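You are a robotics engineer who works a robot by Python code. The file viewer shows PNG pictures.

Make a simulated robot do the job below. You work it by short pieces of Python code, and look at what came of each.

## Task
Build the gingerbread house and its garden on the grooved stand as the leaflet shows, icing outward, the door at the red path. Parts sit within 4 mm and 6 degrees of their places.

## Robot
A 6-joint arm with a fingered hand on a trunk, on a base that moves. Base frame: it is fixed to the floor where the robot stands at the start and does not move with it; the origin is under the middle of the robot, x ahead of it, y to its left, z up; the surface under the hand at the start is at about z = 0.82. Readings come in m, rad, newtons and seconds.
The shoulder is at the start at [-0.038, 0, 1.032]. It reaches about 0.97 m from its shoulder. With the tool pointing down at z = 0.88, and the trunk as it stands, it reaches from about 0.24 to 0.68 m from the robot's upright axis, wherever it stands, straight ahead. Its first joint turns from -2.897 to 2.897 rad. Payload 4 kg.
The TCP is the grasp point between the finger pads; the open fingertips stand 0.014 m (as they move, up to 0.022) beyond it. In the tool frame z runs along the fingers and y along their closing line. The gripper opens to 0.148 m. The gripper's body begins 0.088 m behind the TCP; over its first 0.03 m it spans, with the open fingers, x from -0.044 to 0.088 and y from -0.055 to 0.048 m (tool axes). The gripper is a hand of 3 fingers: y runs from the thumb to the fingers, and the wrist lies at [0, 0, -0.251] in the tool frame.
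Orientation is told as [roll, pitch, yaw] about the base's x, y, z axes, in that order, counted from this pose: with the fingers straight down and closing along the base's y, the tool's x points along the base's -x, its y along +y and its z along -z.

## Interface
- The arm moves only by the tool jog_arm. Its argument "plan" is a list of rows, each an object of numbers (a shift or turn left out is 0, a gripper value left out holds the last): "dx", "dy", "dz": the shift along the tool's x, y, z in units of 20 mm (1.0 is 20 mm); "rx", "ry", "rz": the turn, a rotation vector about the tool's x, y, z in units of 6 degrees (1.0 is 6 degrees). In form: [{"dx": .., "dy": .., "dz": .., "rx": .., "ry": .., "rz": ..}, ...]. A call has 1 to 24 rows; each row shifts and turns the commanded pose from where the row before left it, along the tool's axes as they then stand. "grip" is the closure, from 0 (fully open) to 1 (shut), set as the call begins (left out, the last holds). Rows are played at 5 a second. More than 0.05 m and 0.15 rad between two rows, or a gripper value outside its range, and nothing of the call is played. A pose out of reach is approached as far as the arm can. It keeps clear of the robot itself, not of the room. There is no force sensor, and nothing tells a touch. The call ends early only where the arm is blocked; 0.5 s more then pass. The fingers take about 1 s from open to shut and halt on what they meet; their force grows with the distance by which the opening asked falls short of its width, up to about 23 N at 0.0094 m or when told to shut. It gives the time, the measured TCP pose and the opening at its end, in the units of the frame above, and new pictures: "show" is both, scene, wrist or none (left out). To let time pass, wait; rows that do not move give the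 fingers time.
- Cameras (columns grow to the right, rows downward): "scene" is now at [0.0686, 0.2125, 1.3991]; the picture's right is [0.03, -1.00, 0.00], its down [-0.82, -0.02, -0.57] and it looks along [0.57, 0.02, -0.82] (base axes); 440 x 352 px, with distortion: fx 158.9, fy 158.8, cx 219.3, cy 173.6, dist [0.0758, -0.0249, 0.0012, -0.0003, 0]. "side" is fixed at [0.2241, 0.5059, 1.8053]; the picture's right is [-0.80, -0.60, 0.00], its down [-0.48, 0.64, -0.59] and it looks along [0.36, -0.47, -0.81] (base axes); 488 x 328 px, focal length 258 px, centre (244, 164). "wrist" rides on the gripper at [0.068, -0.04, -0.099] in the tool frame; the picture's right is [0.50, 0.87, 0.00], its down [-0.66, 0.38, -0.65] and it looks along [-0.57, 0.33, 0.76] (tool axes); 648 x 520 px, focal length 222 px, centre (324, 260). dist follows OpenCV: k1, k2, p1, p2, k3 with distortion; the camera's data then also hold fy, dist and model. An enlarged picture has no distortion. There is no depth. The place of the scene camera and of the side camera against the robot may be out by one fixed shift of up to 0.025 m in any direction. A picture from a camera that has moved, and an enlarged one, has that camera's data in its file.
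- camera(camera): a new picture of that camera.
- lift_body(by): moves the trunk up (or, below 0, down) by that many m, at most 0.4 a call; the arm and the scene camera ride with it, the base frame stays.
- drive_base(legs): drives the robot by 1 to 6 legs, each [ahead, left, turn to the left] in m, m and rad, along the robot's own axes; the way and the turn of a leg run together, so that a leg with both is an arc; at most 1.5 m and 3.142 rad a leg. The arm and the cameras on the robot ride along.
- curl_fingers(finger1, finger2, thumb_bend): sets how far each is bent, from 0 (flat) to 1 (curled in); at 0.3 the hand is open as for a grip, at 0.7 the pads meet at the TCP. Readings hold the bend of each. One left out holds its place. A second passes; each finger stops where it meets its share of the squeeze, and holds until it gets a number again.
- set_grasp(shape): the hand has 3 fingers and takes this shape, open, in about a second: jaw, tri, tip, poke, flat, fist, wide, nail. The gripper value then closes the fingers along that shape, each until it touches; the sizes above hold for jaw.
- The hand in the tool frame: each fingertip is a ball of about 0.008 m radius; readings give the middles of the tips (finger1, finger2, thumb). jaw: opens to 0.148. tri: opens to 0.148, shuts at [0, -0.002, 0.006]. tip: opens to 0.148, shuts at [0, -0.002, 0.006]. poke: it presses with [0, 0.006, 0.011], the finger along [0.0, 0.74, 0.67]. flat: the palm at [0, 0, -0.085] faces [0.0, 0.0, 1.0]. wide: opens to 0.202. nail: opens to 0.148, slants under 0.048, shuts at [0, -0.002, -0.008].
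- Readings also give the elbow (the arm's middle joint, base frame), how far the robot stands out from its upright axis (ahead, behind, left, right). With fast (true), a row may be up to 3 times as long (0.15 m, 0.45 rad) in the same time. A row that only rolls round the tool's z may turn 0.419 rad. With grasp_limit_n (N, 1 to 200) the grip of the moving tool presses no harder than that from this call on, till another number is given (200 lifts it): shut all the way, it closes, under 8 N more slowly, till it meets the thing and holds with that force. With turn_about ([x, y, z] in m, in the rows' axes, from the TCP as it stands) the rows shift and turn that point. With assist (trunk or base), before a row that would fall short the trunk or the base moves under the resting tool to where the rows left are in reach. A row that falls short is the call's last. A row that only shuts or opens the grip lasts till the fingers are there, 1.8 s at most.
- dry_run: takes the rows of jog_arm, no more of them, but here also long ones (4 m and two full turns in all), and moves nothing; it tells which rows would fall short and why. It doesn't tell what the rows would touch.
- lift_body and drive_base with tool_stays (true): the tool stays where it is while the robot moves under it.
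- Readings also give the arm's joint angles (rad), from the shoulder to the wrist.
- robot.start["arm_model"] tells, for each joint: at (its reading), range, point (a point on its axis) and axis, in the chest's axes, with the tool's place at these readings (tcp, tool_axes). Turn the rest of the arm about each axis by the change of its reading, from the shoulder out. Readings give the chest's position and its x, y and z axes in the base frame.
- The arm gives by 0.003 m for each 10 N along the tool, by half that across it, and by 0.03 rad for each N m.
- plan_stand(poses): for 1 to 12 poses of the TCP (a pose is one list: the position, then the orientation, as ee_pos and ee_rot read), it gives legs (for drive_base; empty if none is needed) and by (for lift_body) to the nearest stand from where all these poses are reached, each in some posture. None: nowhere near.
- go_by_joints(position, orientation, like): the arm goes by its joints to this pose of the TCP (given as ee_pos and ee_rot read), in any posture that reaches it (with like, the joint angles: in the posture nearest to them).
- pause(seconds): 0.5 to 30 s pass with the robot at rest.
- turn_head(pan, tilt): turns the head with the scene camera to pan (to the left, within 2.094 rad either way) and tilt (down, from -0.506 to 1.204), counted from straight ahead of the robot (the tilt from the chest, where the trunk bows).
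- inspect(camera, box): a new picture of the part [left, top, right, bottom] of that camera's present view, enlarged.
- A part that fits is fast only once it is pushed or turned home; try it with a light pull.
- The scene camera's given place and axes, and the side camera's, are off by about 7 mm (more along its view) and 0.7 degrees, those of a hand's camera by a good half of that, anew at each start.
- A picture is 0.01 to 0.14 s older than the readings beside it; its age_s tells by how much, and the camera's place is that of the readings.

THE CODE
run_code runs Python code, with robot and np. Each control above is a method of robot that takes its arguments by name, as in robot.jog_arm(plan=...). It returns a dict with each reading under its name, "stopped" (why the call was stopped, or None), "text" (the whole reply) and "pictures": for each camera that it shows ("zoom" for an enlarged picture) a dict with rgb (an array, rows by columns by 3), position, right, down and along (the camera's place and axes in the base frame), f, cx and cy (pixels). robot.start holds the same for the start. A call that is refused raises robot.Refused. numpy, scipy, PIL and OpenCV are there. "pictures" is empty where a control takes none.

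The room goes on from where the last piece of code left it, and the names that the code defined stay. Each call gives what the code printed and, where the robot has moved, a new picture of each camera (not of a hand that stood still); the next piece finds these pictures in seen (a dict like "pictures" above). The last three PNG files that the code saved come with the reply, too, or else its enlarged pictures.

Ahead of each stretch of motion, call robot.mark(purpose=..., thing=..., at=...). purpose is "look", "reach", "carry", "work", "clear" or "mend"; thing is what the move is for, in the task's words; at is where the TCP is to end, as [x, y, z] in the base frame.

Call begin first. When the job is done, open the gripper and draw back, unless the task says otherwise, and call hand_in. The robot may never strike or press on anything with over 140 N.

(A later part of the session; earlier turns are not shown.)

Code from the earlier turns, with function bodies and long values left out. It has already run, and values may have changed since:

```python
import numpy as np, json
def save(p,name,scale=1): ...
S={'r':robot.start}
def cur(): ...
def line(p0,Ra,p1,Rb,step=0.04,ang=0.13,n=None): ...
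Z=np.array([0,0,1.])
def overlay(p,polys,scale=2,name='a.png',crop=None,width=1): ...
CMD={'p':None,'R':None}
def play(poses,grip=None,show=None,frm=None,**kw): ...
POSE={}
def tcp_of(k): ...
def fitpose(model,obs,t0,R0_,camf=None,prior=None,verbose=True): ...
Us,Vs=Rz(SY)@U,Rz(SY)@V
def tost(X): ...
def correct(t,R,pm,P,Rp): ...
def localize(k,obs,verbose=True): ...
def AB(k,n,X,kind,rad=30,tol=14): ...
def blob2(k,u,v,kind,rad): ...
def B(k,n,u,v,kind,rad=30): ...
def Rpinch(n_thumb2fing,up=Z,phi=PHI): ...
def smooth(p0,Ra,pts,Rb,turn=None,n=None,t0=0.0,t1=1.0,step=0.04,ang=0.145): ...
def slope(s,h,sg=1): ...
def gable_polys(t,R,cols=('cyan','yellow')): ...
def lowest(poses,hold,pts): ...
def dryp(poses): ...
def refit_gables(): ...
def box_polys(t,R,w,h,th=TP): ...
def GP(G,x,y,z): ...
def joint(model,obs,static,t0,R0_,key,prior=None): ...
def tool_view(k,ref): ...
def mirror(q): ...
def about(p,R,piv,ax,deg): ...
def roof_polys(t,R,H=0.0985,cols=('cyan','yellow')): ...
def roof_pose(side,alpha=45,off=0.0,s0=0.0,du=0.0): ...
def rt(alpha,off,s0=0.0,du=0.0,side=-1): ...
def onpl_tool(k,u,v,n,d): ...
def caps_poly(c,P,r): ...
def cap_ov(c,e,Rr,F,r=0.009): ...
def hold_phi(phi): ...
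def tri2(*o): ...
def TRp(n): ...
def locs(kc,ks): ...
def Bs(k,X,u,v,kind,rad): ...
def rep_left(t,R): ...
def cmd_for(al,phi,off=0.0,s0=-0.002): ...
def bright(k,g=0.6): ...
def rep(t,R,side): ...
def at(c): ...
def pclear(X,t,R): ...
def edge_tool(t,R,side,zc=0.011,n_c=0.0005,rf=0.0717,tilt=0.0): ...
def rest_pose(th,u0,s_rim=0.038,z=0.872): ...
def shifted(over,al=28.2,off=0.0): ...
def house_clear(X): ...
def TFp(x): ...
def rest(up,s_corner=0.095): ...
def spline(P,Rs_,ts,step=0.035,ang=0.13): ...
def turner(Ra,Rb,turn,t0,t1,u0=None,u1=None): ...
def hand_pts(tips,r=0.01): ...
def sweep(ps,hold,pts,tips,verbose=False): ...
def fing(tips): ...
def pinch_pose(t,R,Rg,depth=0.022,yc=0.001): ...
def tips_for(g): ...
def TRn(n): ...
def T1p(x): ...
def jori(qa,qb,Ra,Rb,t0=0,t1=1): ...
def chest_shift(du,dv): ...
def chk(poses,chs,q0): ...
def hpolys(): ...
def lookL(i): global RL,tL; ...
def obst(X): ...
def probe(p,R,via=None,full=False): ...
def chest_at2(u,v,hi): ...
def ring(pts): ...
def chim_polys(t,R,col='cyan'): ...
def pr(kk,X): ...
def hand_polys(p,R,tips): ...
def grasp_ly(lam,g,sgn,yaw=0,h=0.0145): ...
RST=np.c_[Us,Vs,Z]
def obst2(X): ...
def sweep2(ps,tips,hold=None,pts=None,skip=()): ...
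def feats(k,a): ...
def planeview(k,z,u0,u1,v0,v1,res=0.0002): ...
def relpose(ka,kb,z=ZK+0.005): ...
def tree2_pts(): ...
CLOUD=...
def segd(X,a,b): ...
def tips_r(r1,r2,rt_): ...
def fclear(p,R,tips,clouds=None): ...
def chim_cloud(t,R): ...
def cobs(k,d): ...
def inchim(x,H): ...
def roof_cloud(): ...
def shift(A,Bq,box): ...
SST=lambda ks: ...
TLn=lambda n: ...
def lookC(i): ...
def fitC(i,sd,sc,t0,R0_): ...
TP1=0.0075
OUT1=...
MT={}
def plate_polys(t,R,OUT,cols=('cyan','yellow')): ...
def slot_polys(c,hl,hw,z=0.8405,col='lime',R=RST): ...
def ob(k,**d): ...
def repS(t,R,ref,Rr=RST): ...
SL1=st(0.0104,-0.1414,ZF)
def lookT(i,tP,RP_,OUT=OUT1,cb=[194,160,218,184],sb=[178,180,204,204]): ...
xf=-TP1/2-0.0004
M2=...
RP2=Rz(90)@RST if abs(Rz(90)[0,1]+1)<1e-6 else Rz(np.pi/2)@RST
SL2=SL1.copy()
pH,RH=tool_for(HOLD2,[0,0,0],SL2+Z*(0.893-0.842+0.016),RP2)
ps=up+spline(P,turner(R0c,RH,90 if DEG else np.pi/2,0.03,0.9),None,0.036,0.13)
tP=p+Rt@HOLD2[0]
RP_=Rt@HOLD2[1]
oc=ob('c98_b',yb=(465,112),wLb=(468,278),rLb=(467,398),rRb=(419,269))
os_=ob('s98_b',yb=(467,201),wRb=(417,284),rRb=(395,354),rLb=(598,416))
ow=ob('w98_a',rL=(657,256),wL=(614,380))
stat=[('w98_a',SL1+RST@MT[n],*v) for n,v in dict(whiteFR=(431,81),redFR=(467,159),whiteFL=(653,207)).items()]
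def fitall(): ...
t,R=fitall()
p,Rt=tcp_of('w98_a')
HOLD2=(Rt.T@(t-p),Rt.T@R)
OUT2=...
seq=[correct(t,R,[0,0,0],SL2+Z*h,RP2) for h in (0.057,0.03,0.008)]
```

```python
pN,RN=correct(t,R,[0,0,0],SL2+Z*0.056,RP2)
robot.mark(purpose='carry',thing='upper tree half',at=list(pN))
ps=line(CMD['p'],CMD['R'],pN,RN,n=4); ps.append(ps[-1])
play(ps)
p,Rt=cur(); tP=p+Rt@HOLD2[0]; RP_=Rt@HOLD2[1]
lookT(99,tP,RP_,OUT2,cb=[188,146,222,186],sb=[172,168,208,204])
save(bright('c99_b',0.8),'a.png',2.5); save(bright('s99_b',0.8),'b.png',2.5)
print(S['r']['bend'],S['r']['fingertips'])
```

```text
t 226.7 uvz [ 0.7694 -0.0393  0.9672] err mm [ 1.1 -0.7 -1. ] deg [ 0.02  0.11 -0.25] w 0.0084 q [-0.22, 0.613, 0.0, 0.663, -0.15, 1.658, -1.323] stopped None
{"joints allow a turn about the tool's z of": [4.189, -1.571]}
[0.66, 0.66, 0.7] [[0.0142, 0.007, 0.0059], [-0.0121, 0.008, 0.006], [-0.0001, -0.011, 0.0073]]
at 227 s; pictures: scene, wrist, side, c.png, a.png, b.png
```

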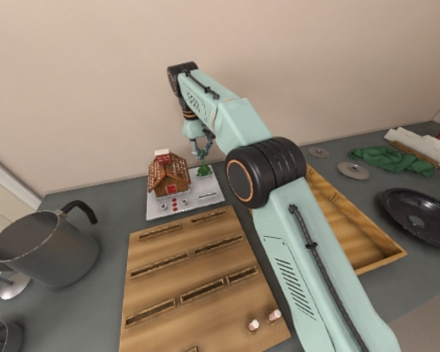

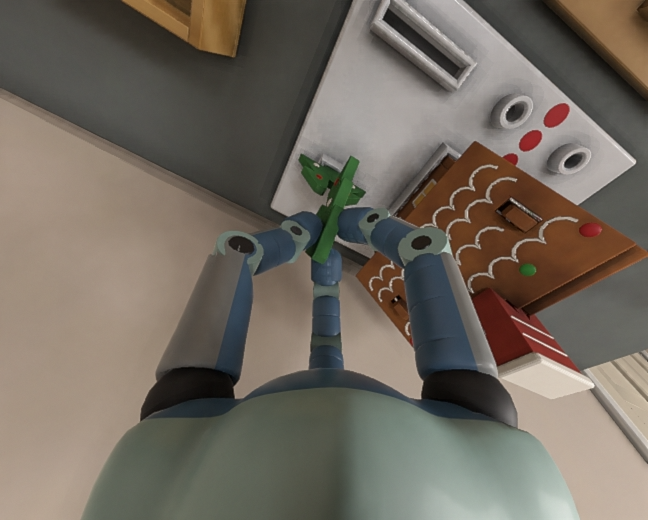

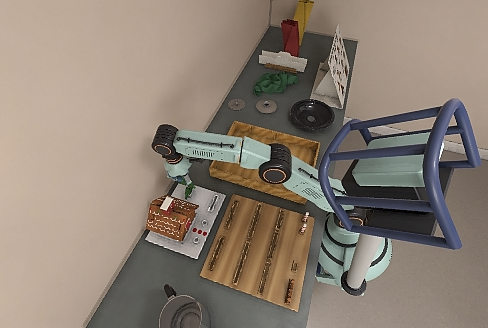

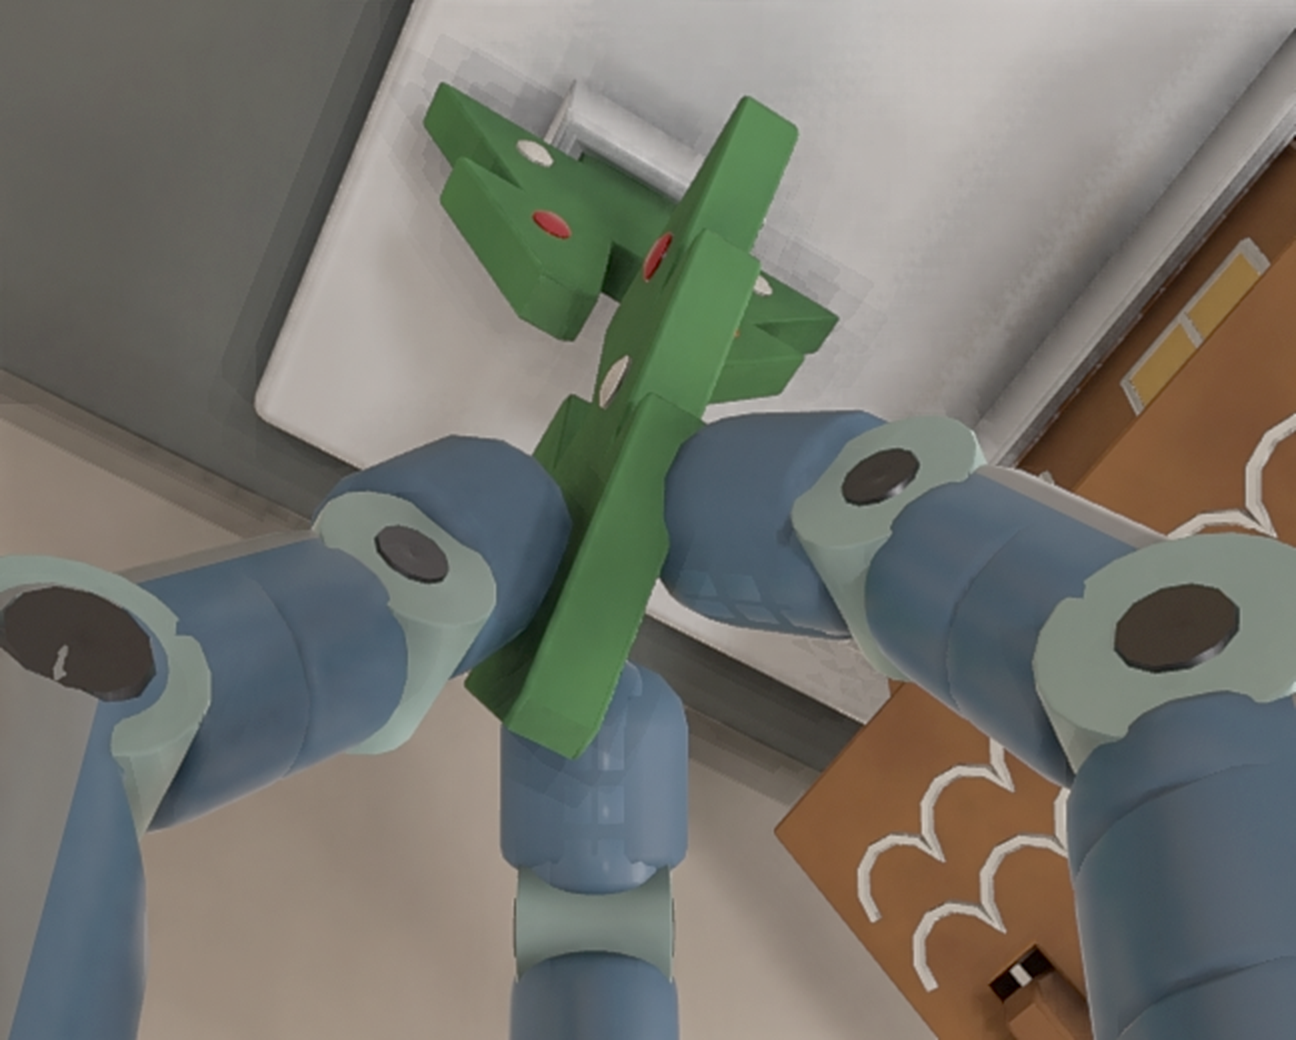

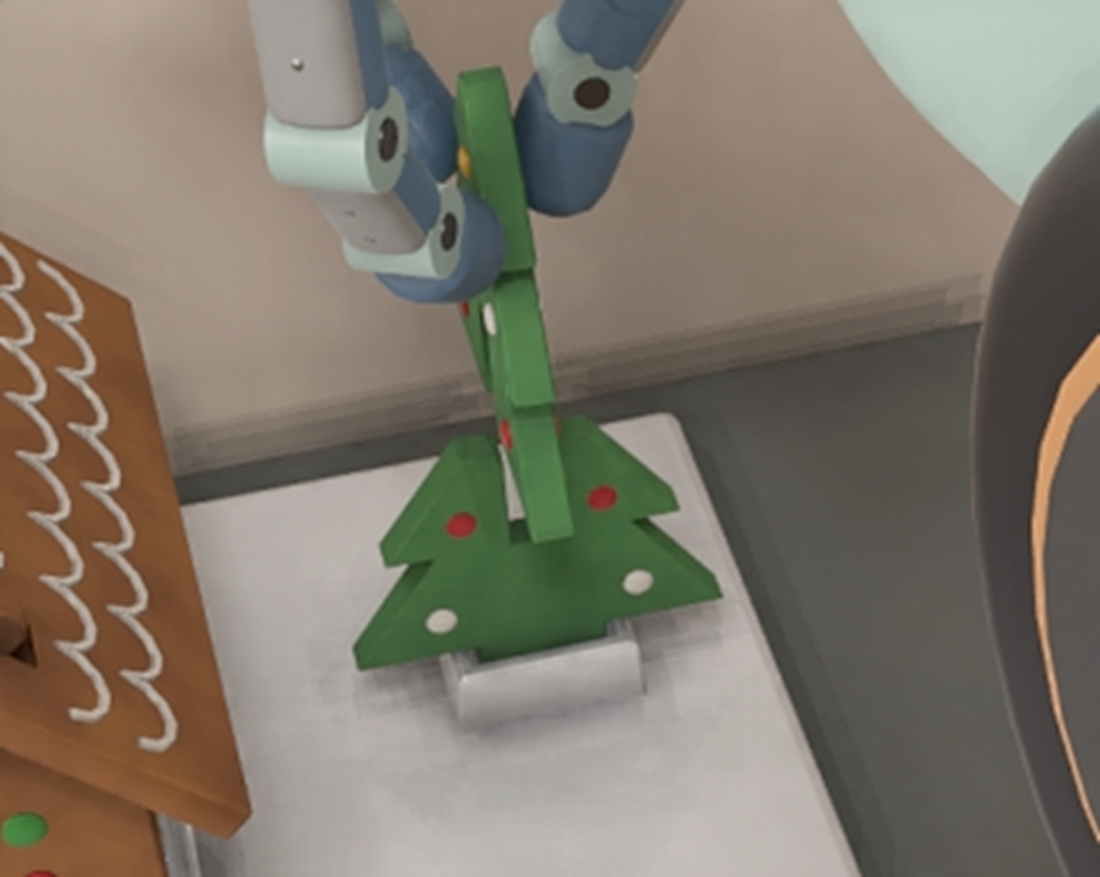

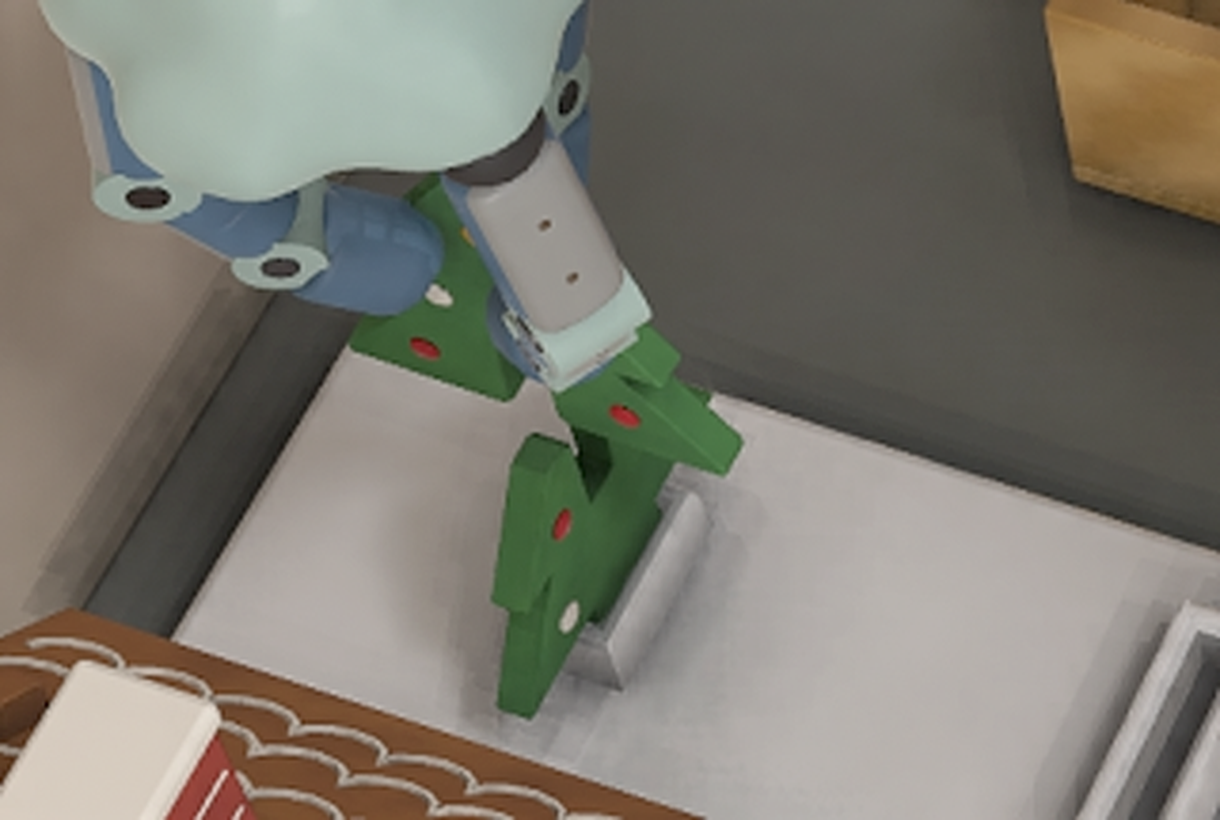

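```python
h2=TP1/2
M2.update({'cF':np.array([-h2,0.037,0.0]),'cB':np.array([h2,0.037,0.0]),'cBR':np.array([h2,-0.037,0.0]),'slBR':np.array([h2,-0.0066,0.0])})
oc=ob('c99_b',yb=(464,162),wLb=(489,319),rLb=(505,434),rRb=(464,308),cB=(532,541),cF=(572,535))
os_=ob('s99_b',wRb=(439,295),rRb=(425,348),rLb=(625,416),cB=(725,475),cBR=(351,349),slBR=(509,402))
ow=ob('w99_a',rL=(657,256),wL=(614,380),cF=(747,96),cB=(796,126))
stat=[('w99_a',SL1+RST@MT[n],*v) for n,v in dict(whiteFR=(534,153),redFR=(551,223),t1FL=(838,317),t1FR=(443,84)).items()]
t,R=joint(M2,oc+os_+ow,stat,tP,RP_,('wrist',POSE['w99_a']['stop'])); repS(t,R,SL2,RP2)
# the lower half, from the same pictures
o1=ob('c99_b',whiteFL=(442,621),whiteFR=(638,581),redFL=(461,524),redFR=(602,497),sl0FL=(511,543),t1FL=(359,668),t1FR=(722,596))+ob('s99_b',redFL=(562,523),whiteFL=(570,617),t1FL=(531,717),t1BL=(498,707))
t1,R1=fitpose(MT,o1,SL1,RST,prior=[.002,.002,.001,.03,.03,.03]); repS(t1,R1,SL1)
print('slot centre at top',((tost(t1+R1@np.array([0,0,0.06]))-tost(SL1))*1000).round(1))
overlay(bright('c99_b',0.8),plate_polys(t,R,OUT2),2.5,'a.png'); overlay(bright('s99_b',0.8),plate_polys(t,R,OUT2),2.5,'b.png')
```

```text
res [0.8 1.4 2.2 2.7 1.3 1.  0.6 2.8 1.7 2.5 3.2 1.5 2.3 2.8 2.  1.1 0.7 0.5 0.7 0.5] stop [-0.7  2.   0.4 -1.3  0.   0.4]
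off mm [ 0.6  0.9 57.2] rot [-0.47 -0.61 -1.19]
res [0.3, 0.5, 0.3, 0.7, 0.6, 0.4, 0.6, 1.3, 0.9, 0.7, 0.9]
sd [0.61 0.42 0.52 0.59 0.74 0.7 ]
off mm [-0.7  0.3  0.5] rot [0.47 0.83 0.05]
slot centre at top [ 0.2 -0.2 60.5]
at 227 s; pictures: a.png, b.png
```

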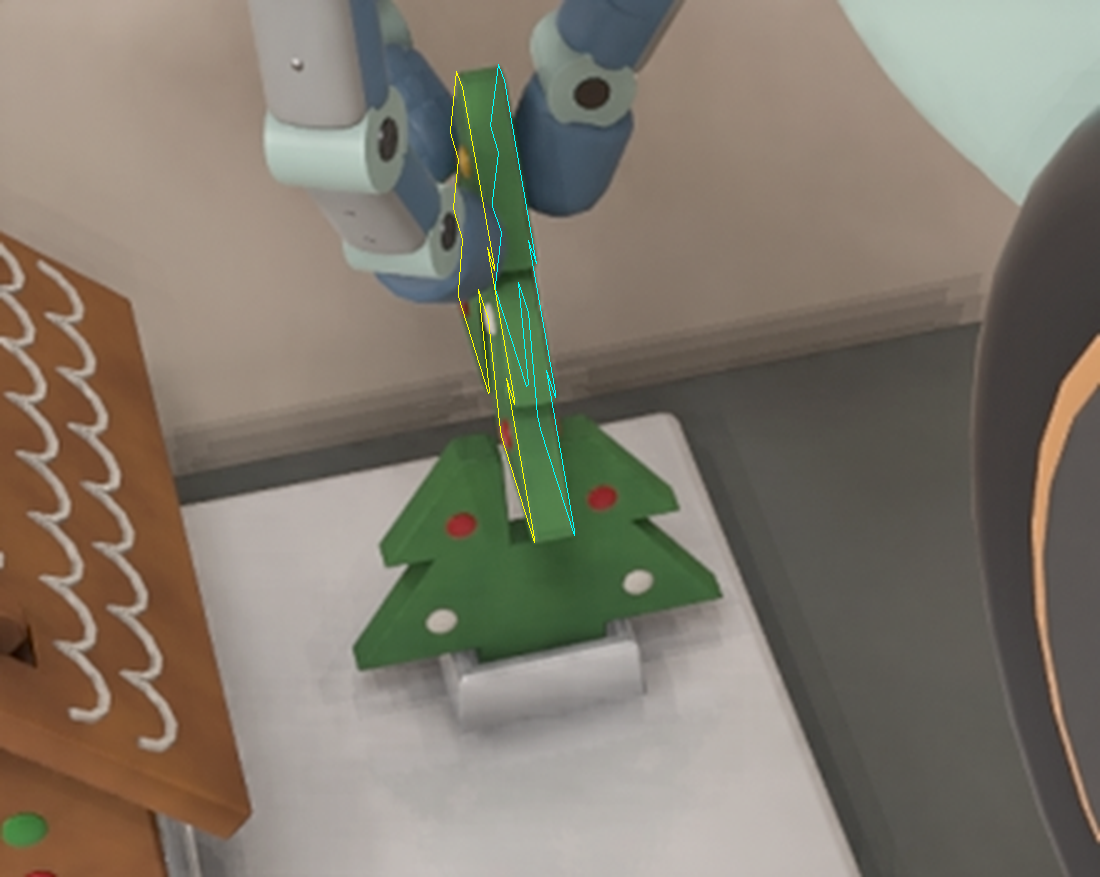

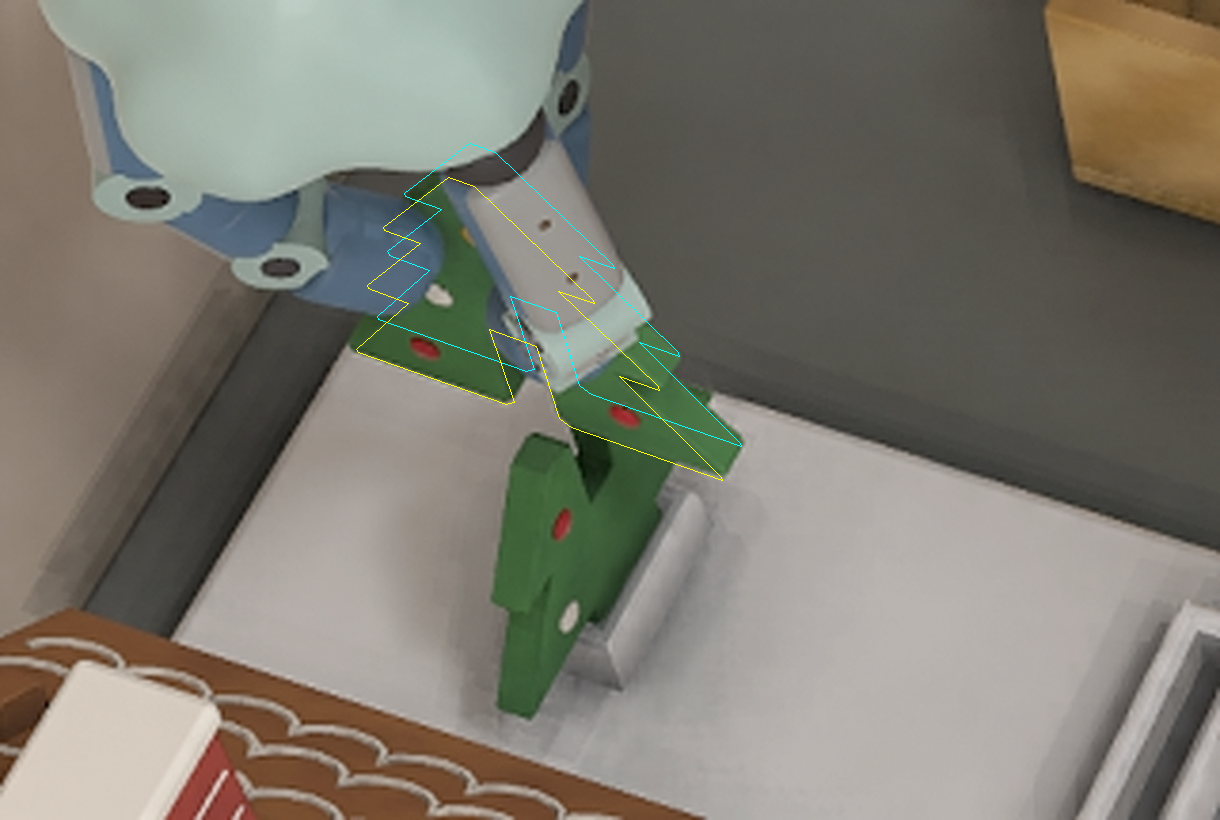

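```python
pN,RN=correct(t,R,[0,0,0],SL2+Z*0.030,RP2)
robot.mark(purpose='carry',thing='upper tree half',at=list(pN))
ps=line(CMD['p'],CMD['R'],pN,RN,n=4); ps.append(ps[-1])
p,Rt=cur(); H2c=(Rt.T@(t-p),Rt.T@R)
play(ps)
p,Rt=cur(); tP=p+Rt@H2c[0]; RP_=Rt@H2c[1]; repS(tP,RP_,SL2,RP2)
lookT(100,tP,RP_,OUT2,cb=[188,146,222,186],sb=[172,168,208,204])
print(S['r']['bend'],S['r']['fingertips'])
```

```text
t 228.0 uvz [ 0.7688 -0.0416  0.9399] err mm [ 0.4 -1.5 -1.1] deg [-0.03  0.    0.  ] w 0.0084 q [-0.209, 0.595, 0.0, 0.778, -0.138, 1.567, -1.342] stopped None
{"joints allow a turn about the tool's z of": [4.363, -1.571]}
off mm [-0.6 -0.9 29.9] rot [-0.05 -0.1   0.25]
[0.66, 0.66, 0.7] [[0.0142, 0.007, 0.0059], [-0.0121, 0.008, 0.006], [-0.0001, -0.011, 0.0073]]
at 228 s; pictures: scene, wrist, side, a.png, b.png, c.png
```

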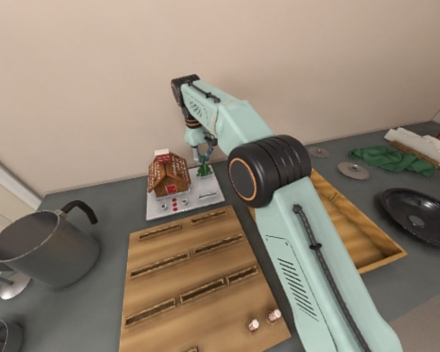

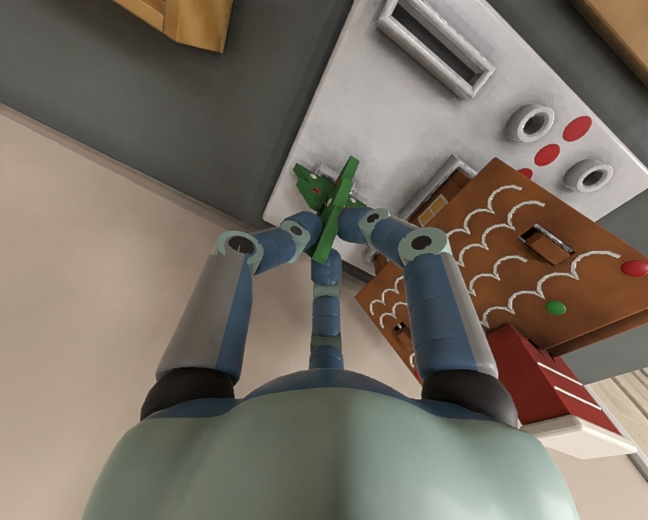

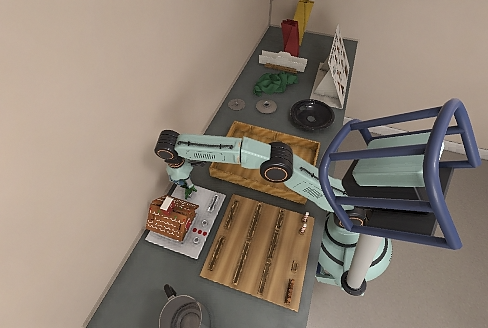

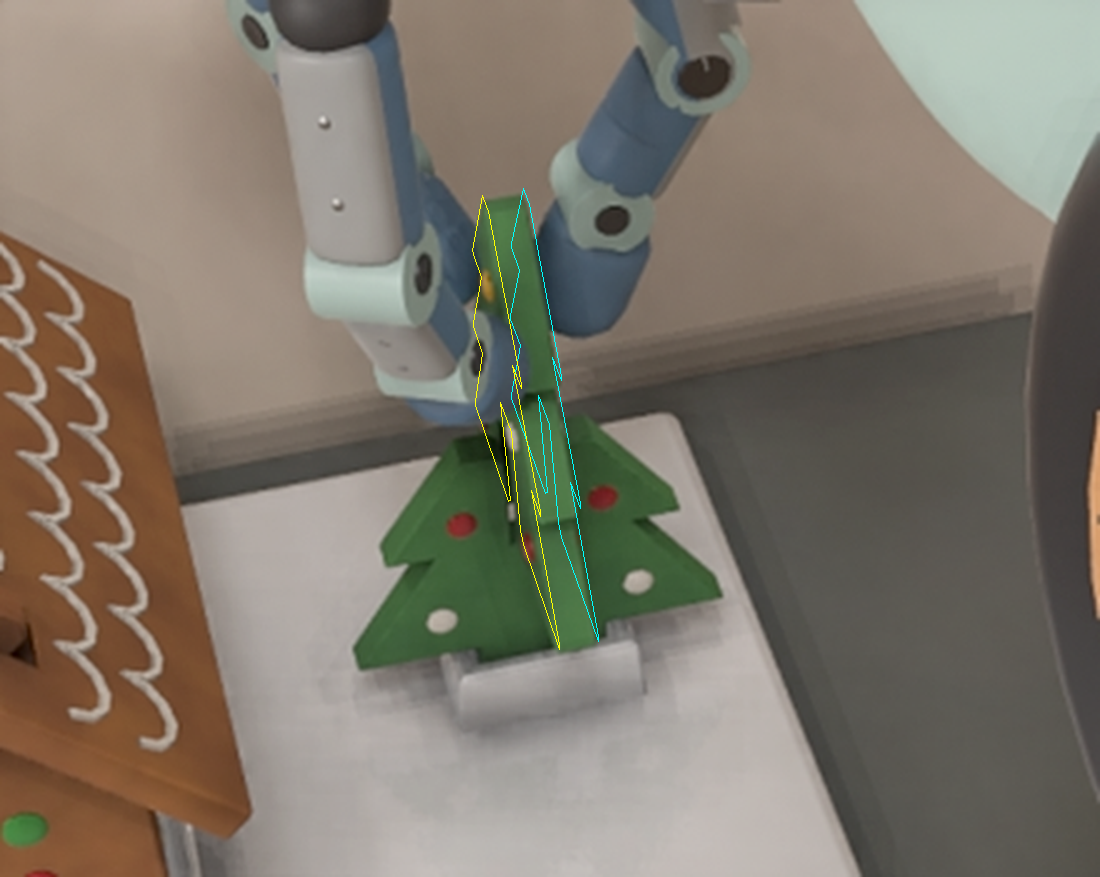

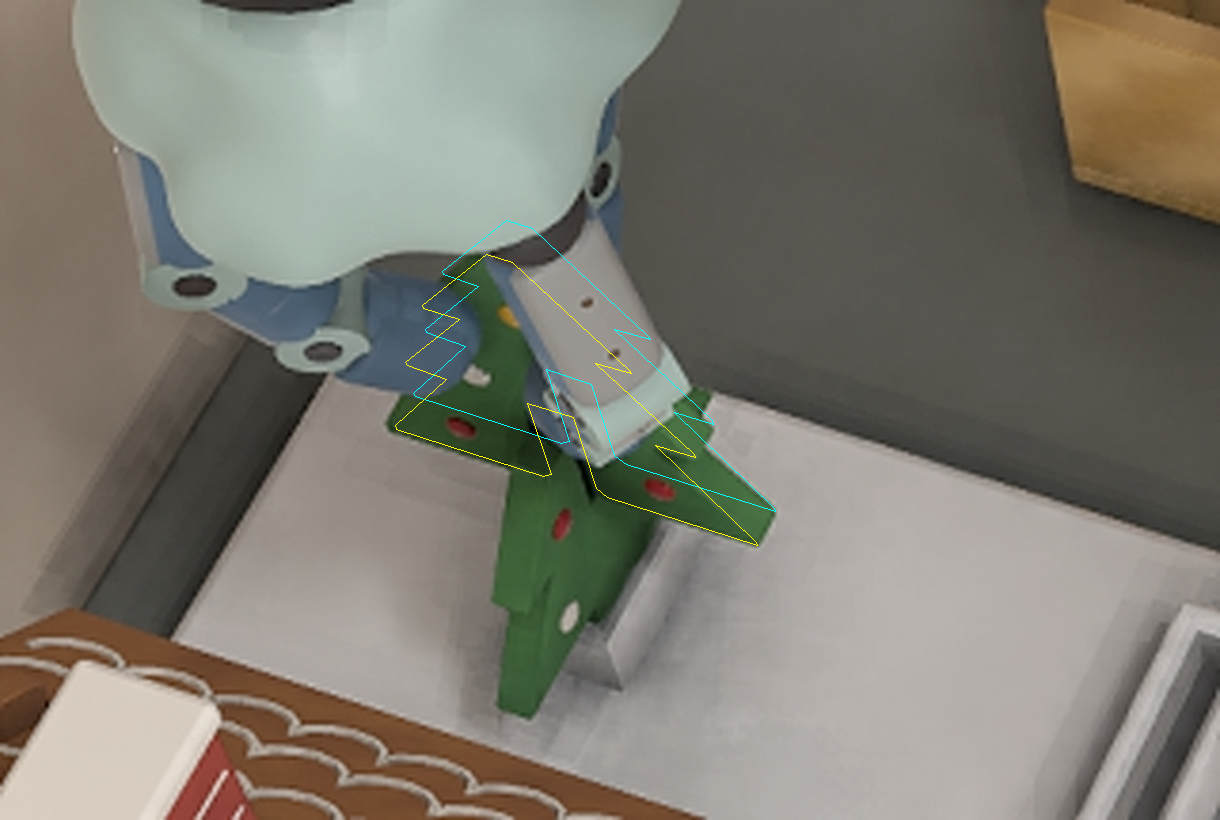

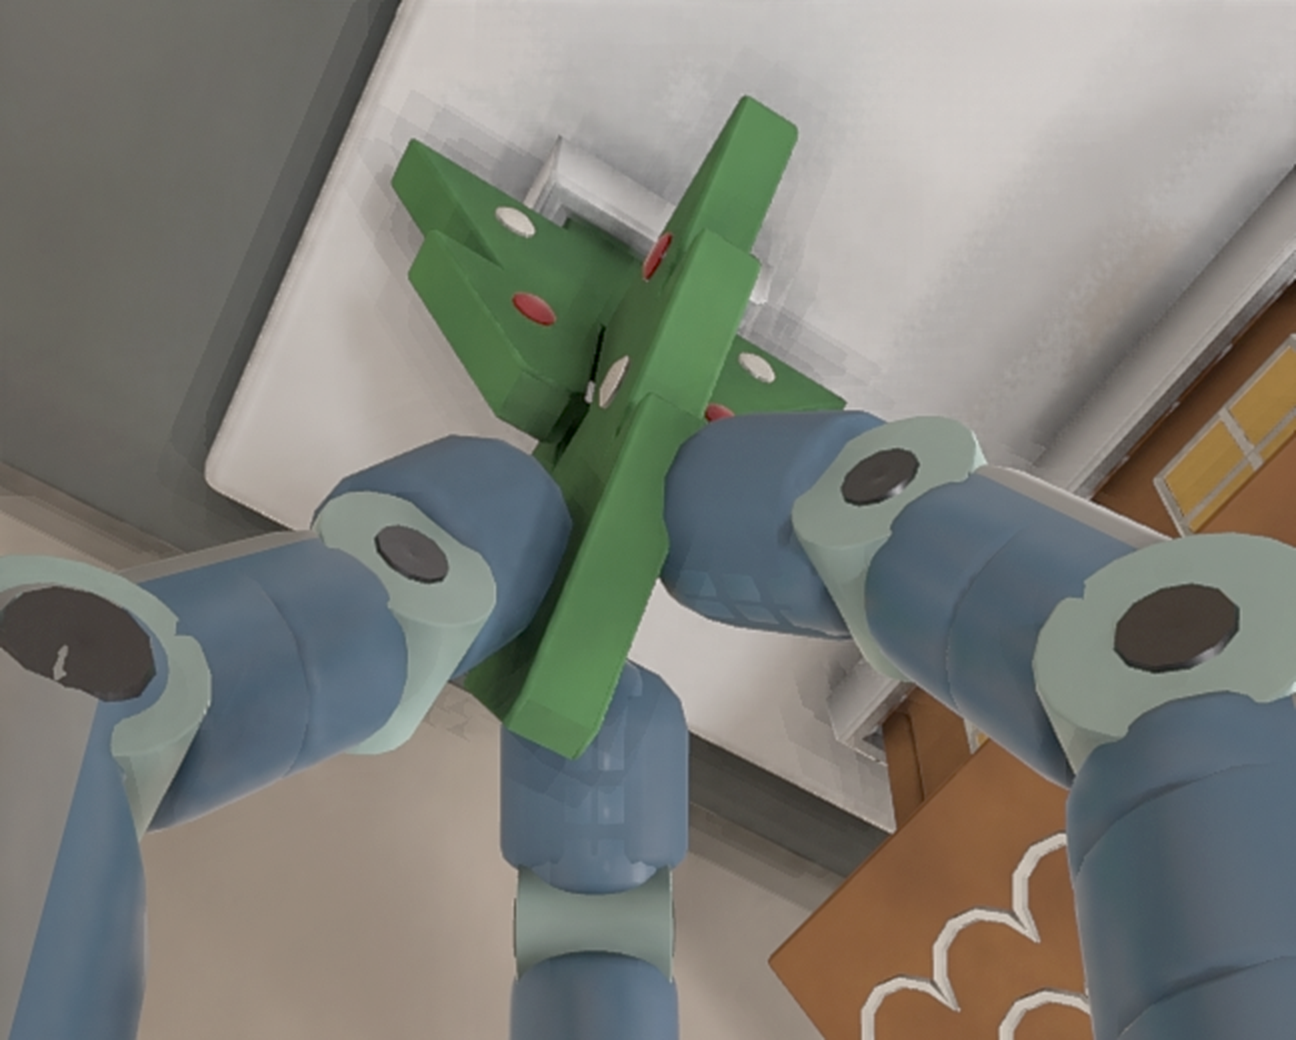

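```python
pN,RN=correct(tP,RP_,[0,0,0],SL2+Z*0.0062+Vs*(-0.0003),RP2)
robot.mark(purpose='carry',thing='upper tree half',at=list(pN))
p0=CMD['p']; d=pN-p0; lat=d*np.array([1,1,0])
ps=[(p0+lat+Z*d[2]*s,RN) for s in (0.12,0.3,0.5,0.7,0.88,1.0,1.0)]
play(ps)
p,Rt=cur(); tP=p+Rt@H2c[0]; RP_=Rt@H2c[1]; repS(tP,RP_,SL2,RP2)
lookT(101,tP,RP_,OUT2,cb=[188,146,222,186],sb=[172,168,208,204])
print(S['r']['bend'],S['r']['fingertips'])
```

```text
t 229.6 uvz [ 0.7701 -0.0389  0.9157] err mm [ 1.   0.6 -1.6] deg [-0.09 -0.1   0.25] w 0.0084 q [-0.209, 0.595, 0.0, 0.845, -0.14, 1.499, -1.333] stopped None
{"joints allow a turn about the tool's z of": [4.189, -1.571]}
off mm [0.7 1.8 5.7] rot [-0.05 -0.1   0.25]
[0.66, 0.66, 0.7] [[0.0142, 0.007, 0.0059], [-0.0121, 0.008, 0.006], [-0.0001, -0.011, 0.0073]]
at 230 s; pictures: scene, wrist, side, a.png, b.png, c.png
```

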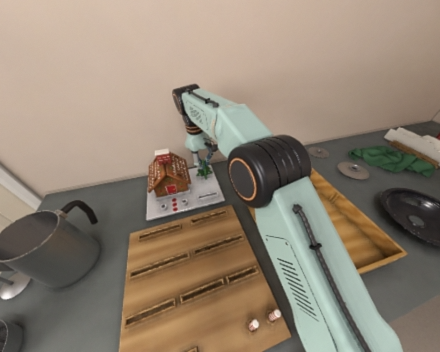

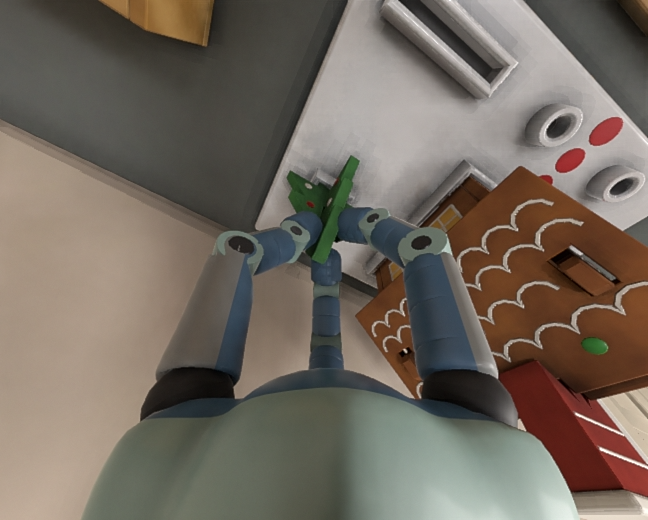

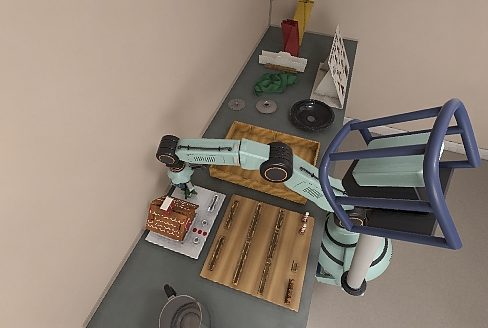

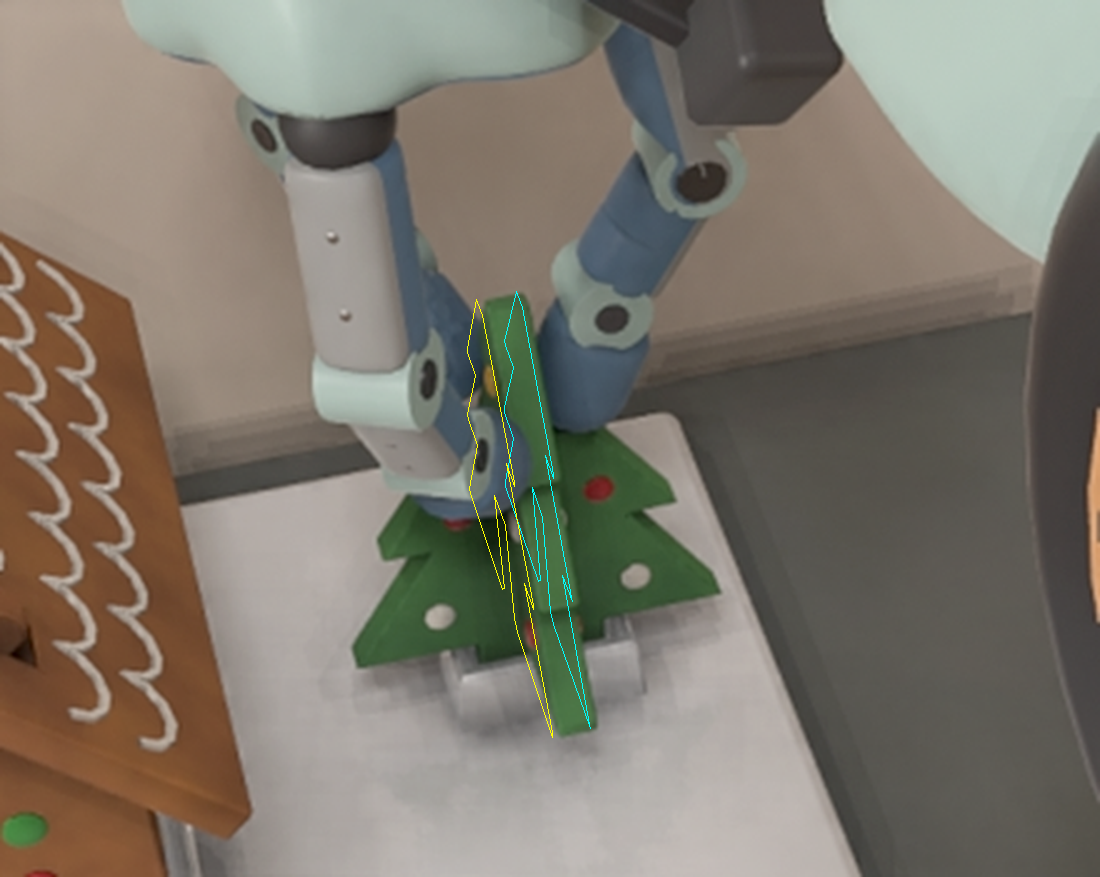

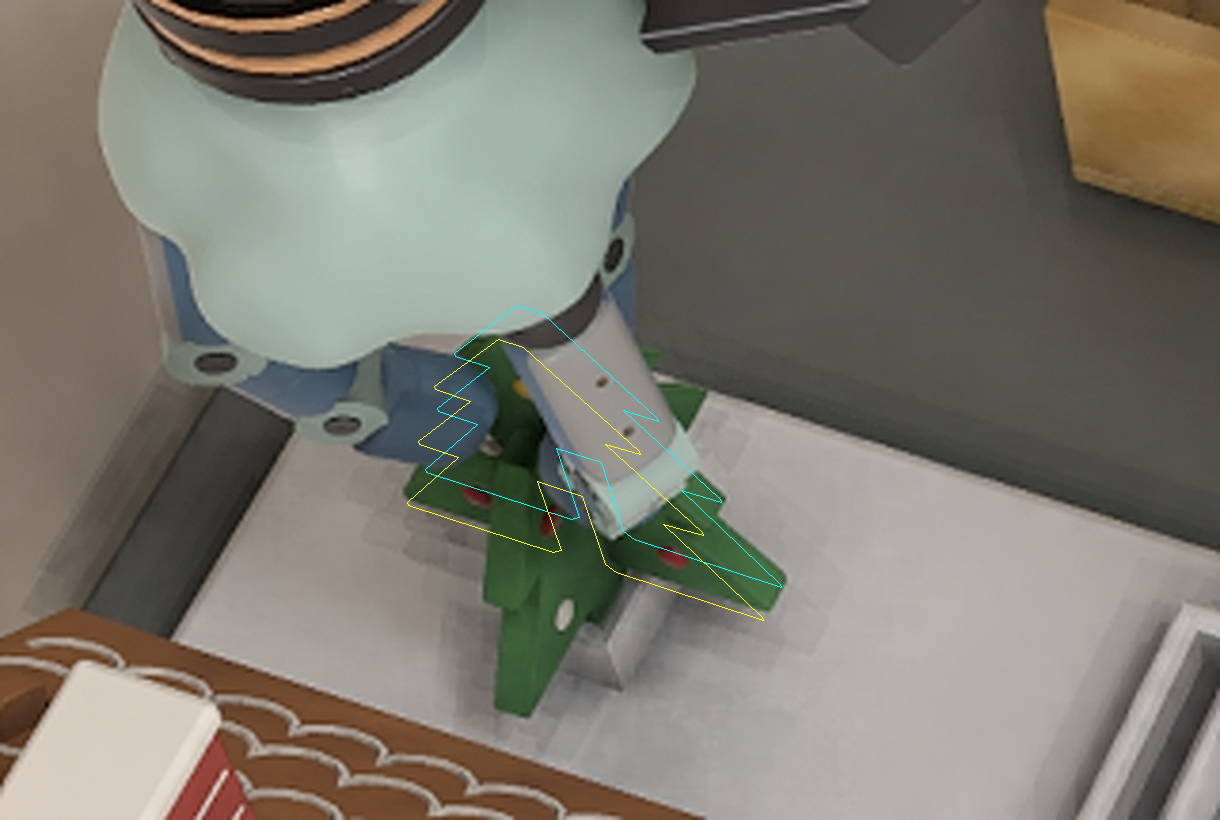

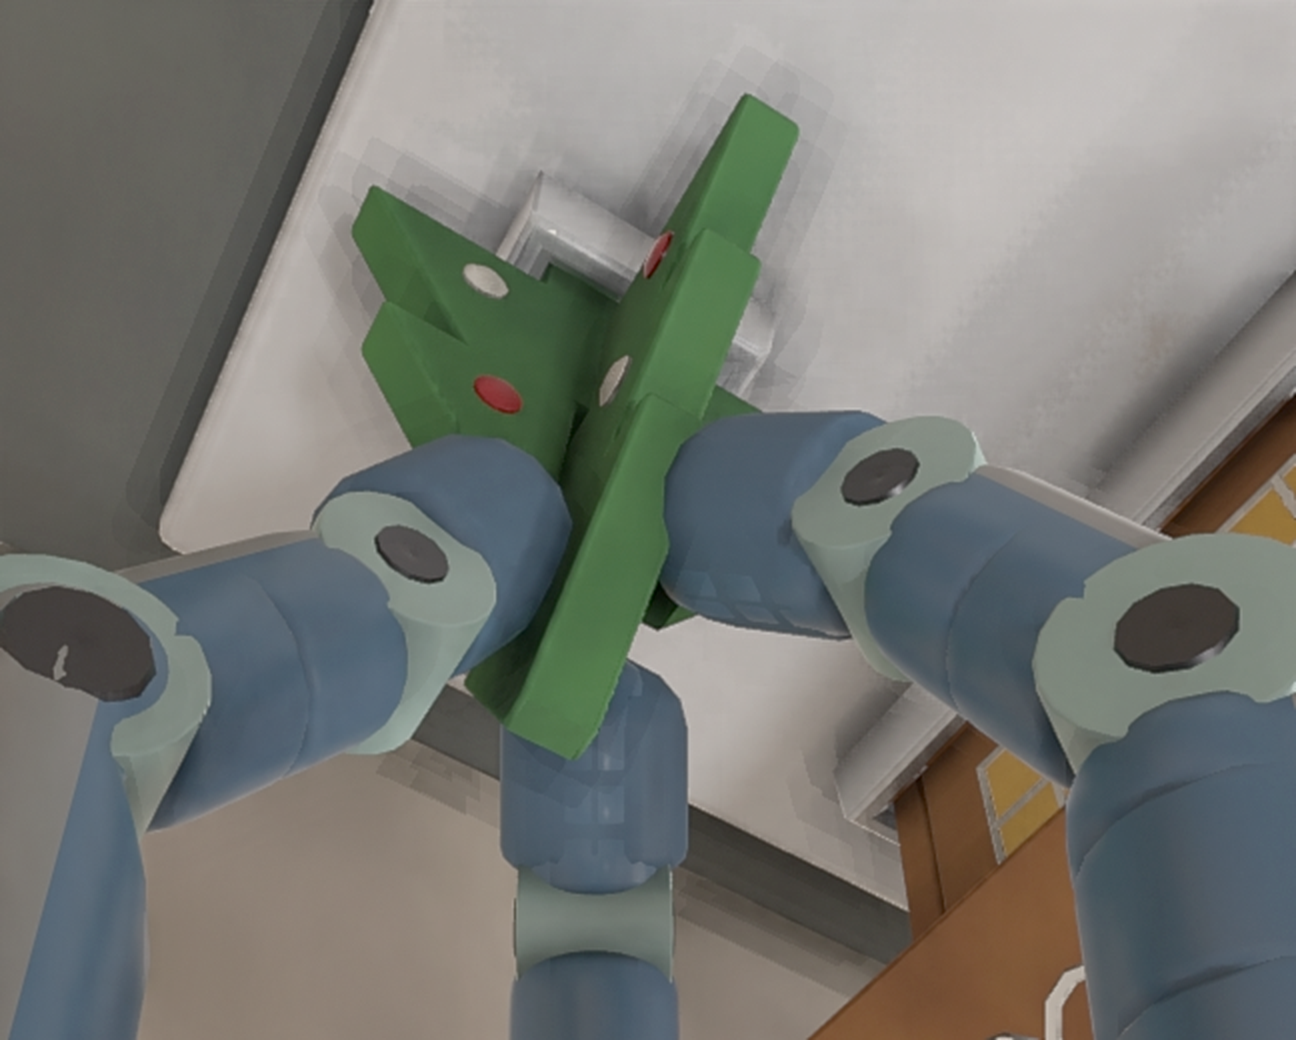

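```python
save(bright('c101_b',0.8),'a.png',2.5); save(bright('s101_b',0.8),'b.png',2.5)
o1=ob('c101_b',whiteFL=(440,617),whiteFR=(636,576),redFR=(598,488),t1FL=(358,667),t1FR=(720,593),t2FL=(384,559),t2FR=(676,501))+ob('s101_b',whiteFL=(565,614),t1FL=(528,717),t1BL=(495,707),t2FL=(517,612),t2BL=(483,599))
t1,R1=fitpose(MT,o1,SL1,RST,prior=[.002,.002,.001,.06,.06,.06]); repS(t1,R1,SL1)
print('lower at slot bottom',((tost(t1+R1@np.array([0,0,0.043]))-tost(SL1))*1000).round(1))
oc=ob('c101_b',cB=(557,736),cF=(597,729))
os_=ob('s101_b',rLb=(673,556),cB=(768,611),cBR=(403,497))
ow=ob('w101_a',rL=(657,256),wL=(614,380),cF=(748,95),cB=(797,125))
stat=[('w101_a',t1+R1@MT[n],*v) for n,v in dict(whiteFR=(486,281),redFR=(498,394),t1FR=(373,186)).items()]
t,R=joint(M2,oc+os_+ow,stat,tP,RP_,('wrist',POSE['w101_a']['stop']),prior=np.array([.003,.003,.003,.01,.01,.01])); repS(t,R,SL2,RP2)
```

```text
res [0.5, 0.7, 1.0, 0.6, 0.8, 0.3, 0.5, 1.8, 0.7, 0.7, 0.4, 0.9]
sd [0.66 0.44 0.55 0.62 0.9  0.77]
off mm [-0.6  0.3  0.5] rot [0.12 3.04 0.21]
lower at slot bottom [ 1.6  0.2 43.4]
res [1.  0.3 1.6 1.4 4.1 2.  1.1 2.2 1.2 1.  0.4 0.9] stop [-0.4  1.3 -0.6  0.4 -0.1  0.3]
off mm [0.4 0.4 5.9] rot [ 0.7  -0.28  0.12]
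at 230 s; pictures: a.png, b.png
```

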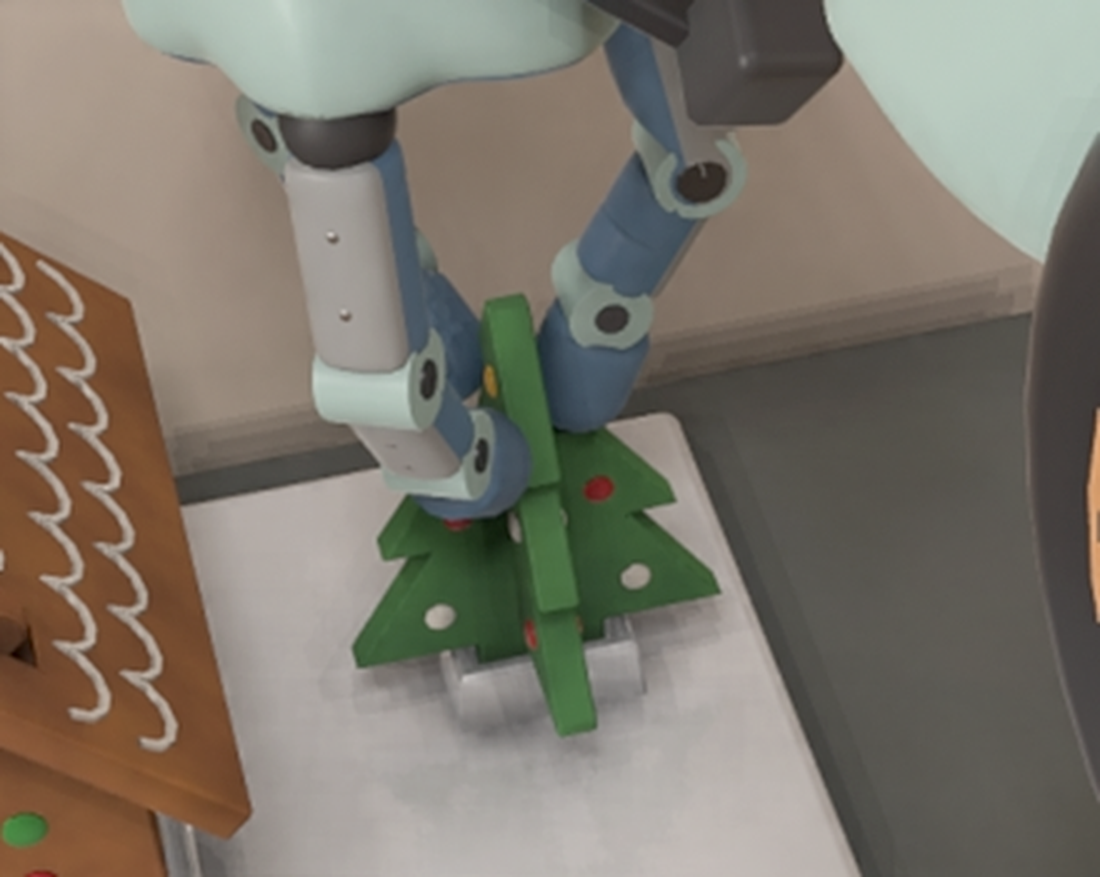

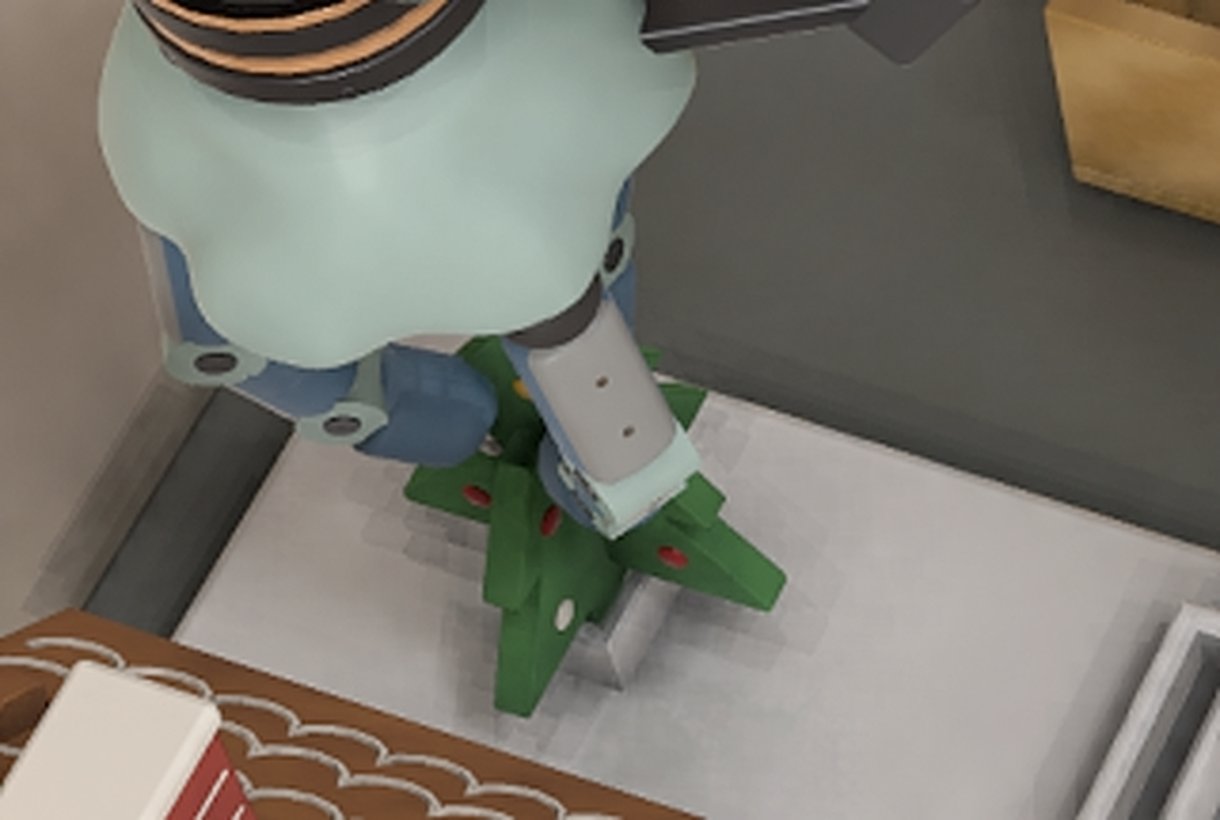

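```python
pN=CMD['p']-Us*0.0017-Z*0.0012
robot.mark(purpose='carry',thing='upper tree half',at=list(pN))
play([(pN,CMD['R']),(pN,CMD['R'])])
p,Rt=cur(); tP=p+Rt@H2c[0]; RP_=Rt@H2c[1]; repS(tP,RP_,SL2,RP2)
lookT(102,tP,RP_,OUT2,cb=[188,146,222,186],sb=[172,168,208,204])
overlay(bright('c102_b',0.8),plate_polys(SL1,RST,OUT1),2.5,'a.png'); overlay(bright('s102_b',0.8),plate_polys(SL1,RST,OUT1),2.5,'b.png')
```

```text
t 230.1 uvz [ 0.7681 -0.0392  0.9153] err mm [ 0.7  0.3 -0.8] deg [-0.09 -0.1   0.25] w 0.0084 q [-0.209, 0.585, 0.0, 0.867, -0.14, 1.489, -1.332] stopped None
{"joints allow a turn about the tool's z of": [4.189, -1.571]}
off mm [-1.3  1.5  5.3] rot [-0.05 -0.1   0.25]
at 230 s; pictures: scene, wrist, side, c.png, a.png, b.png
```

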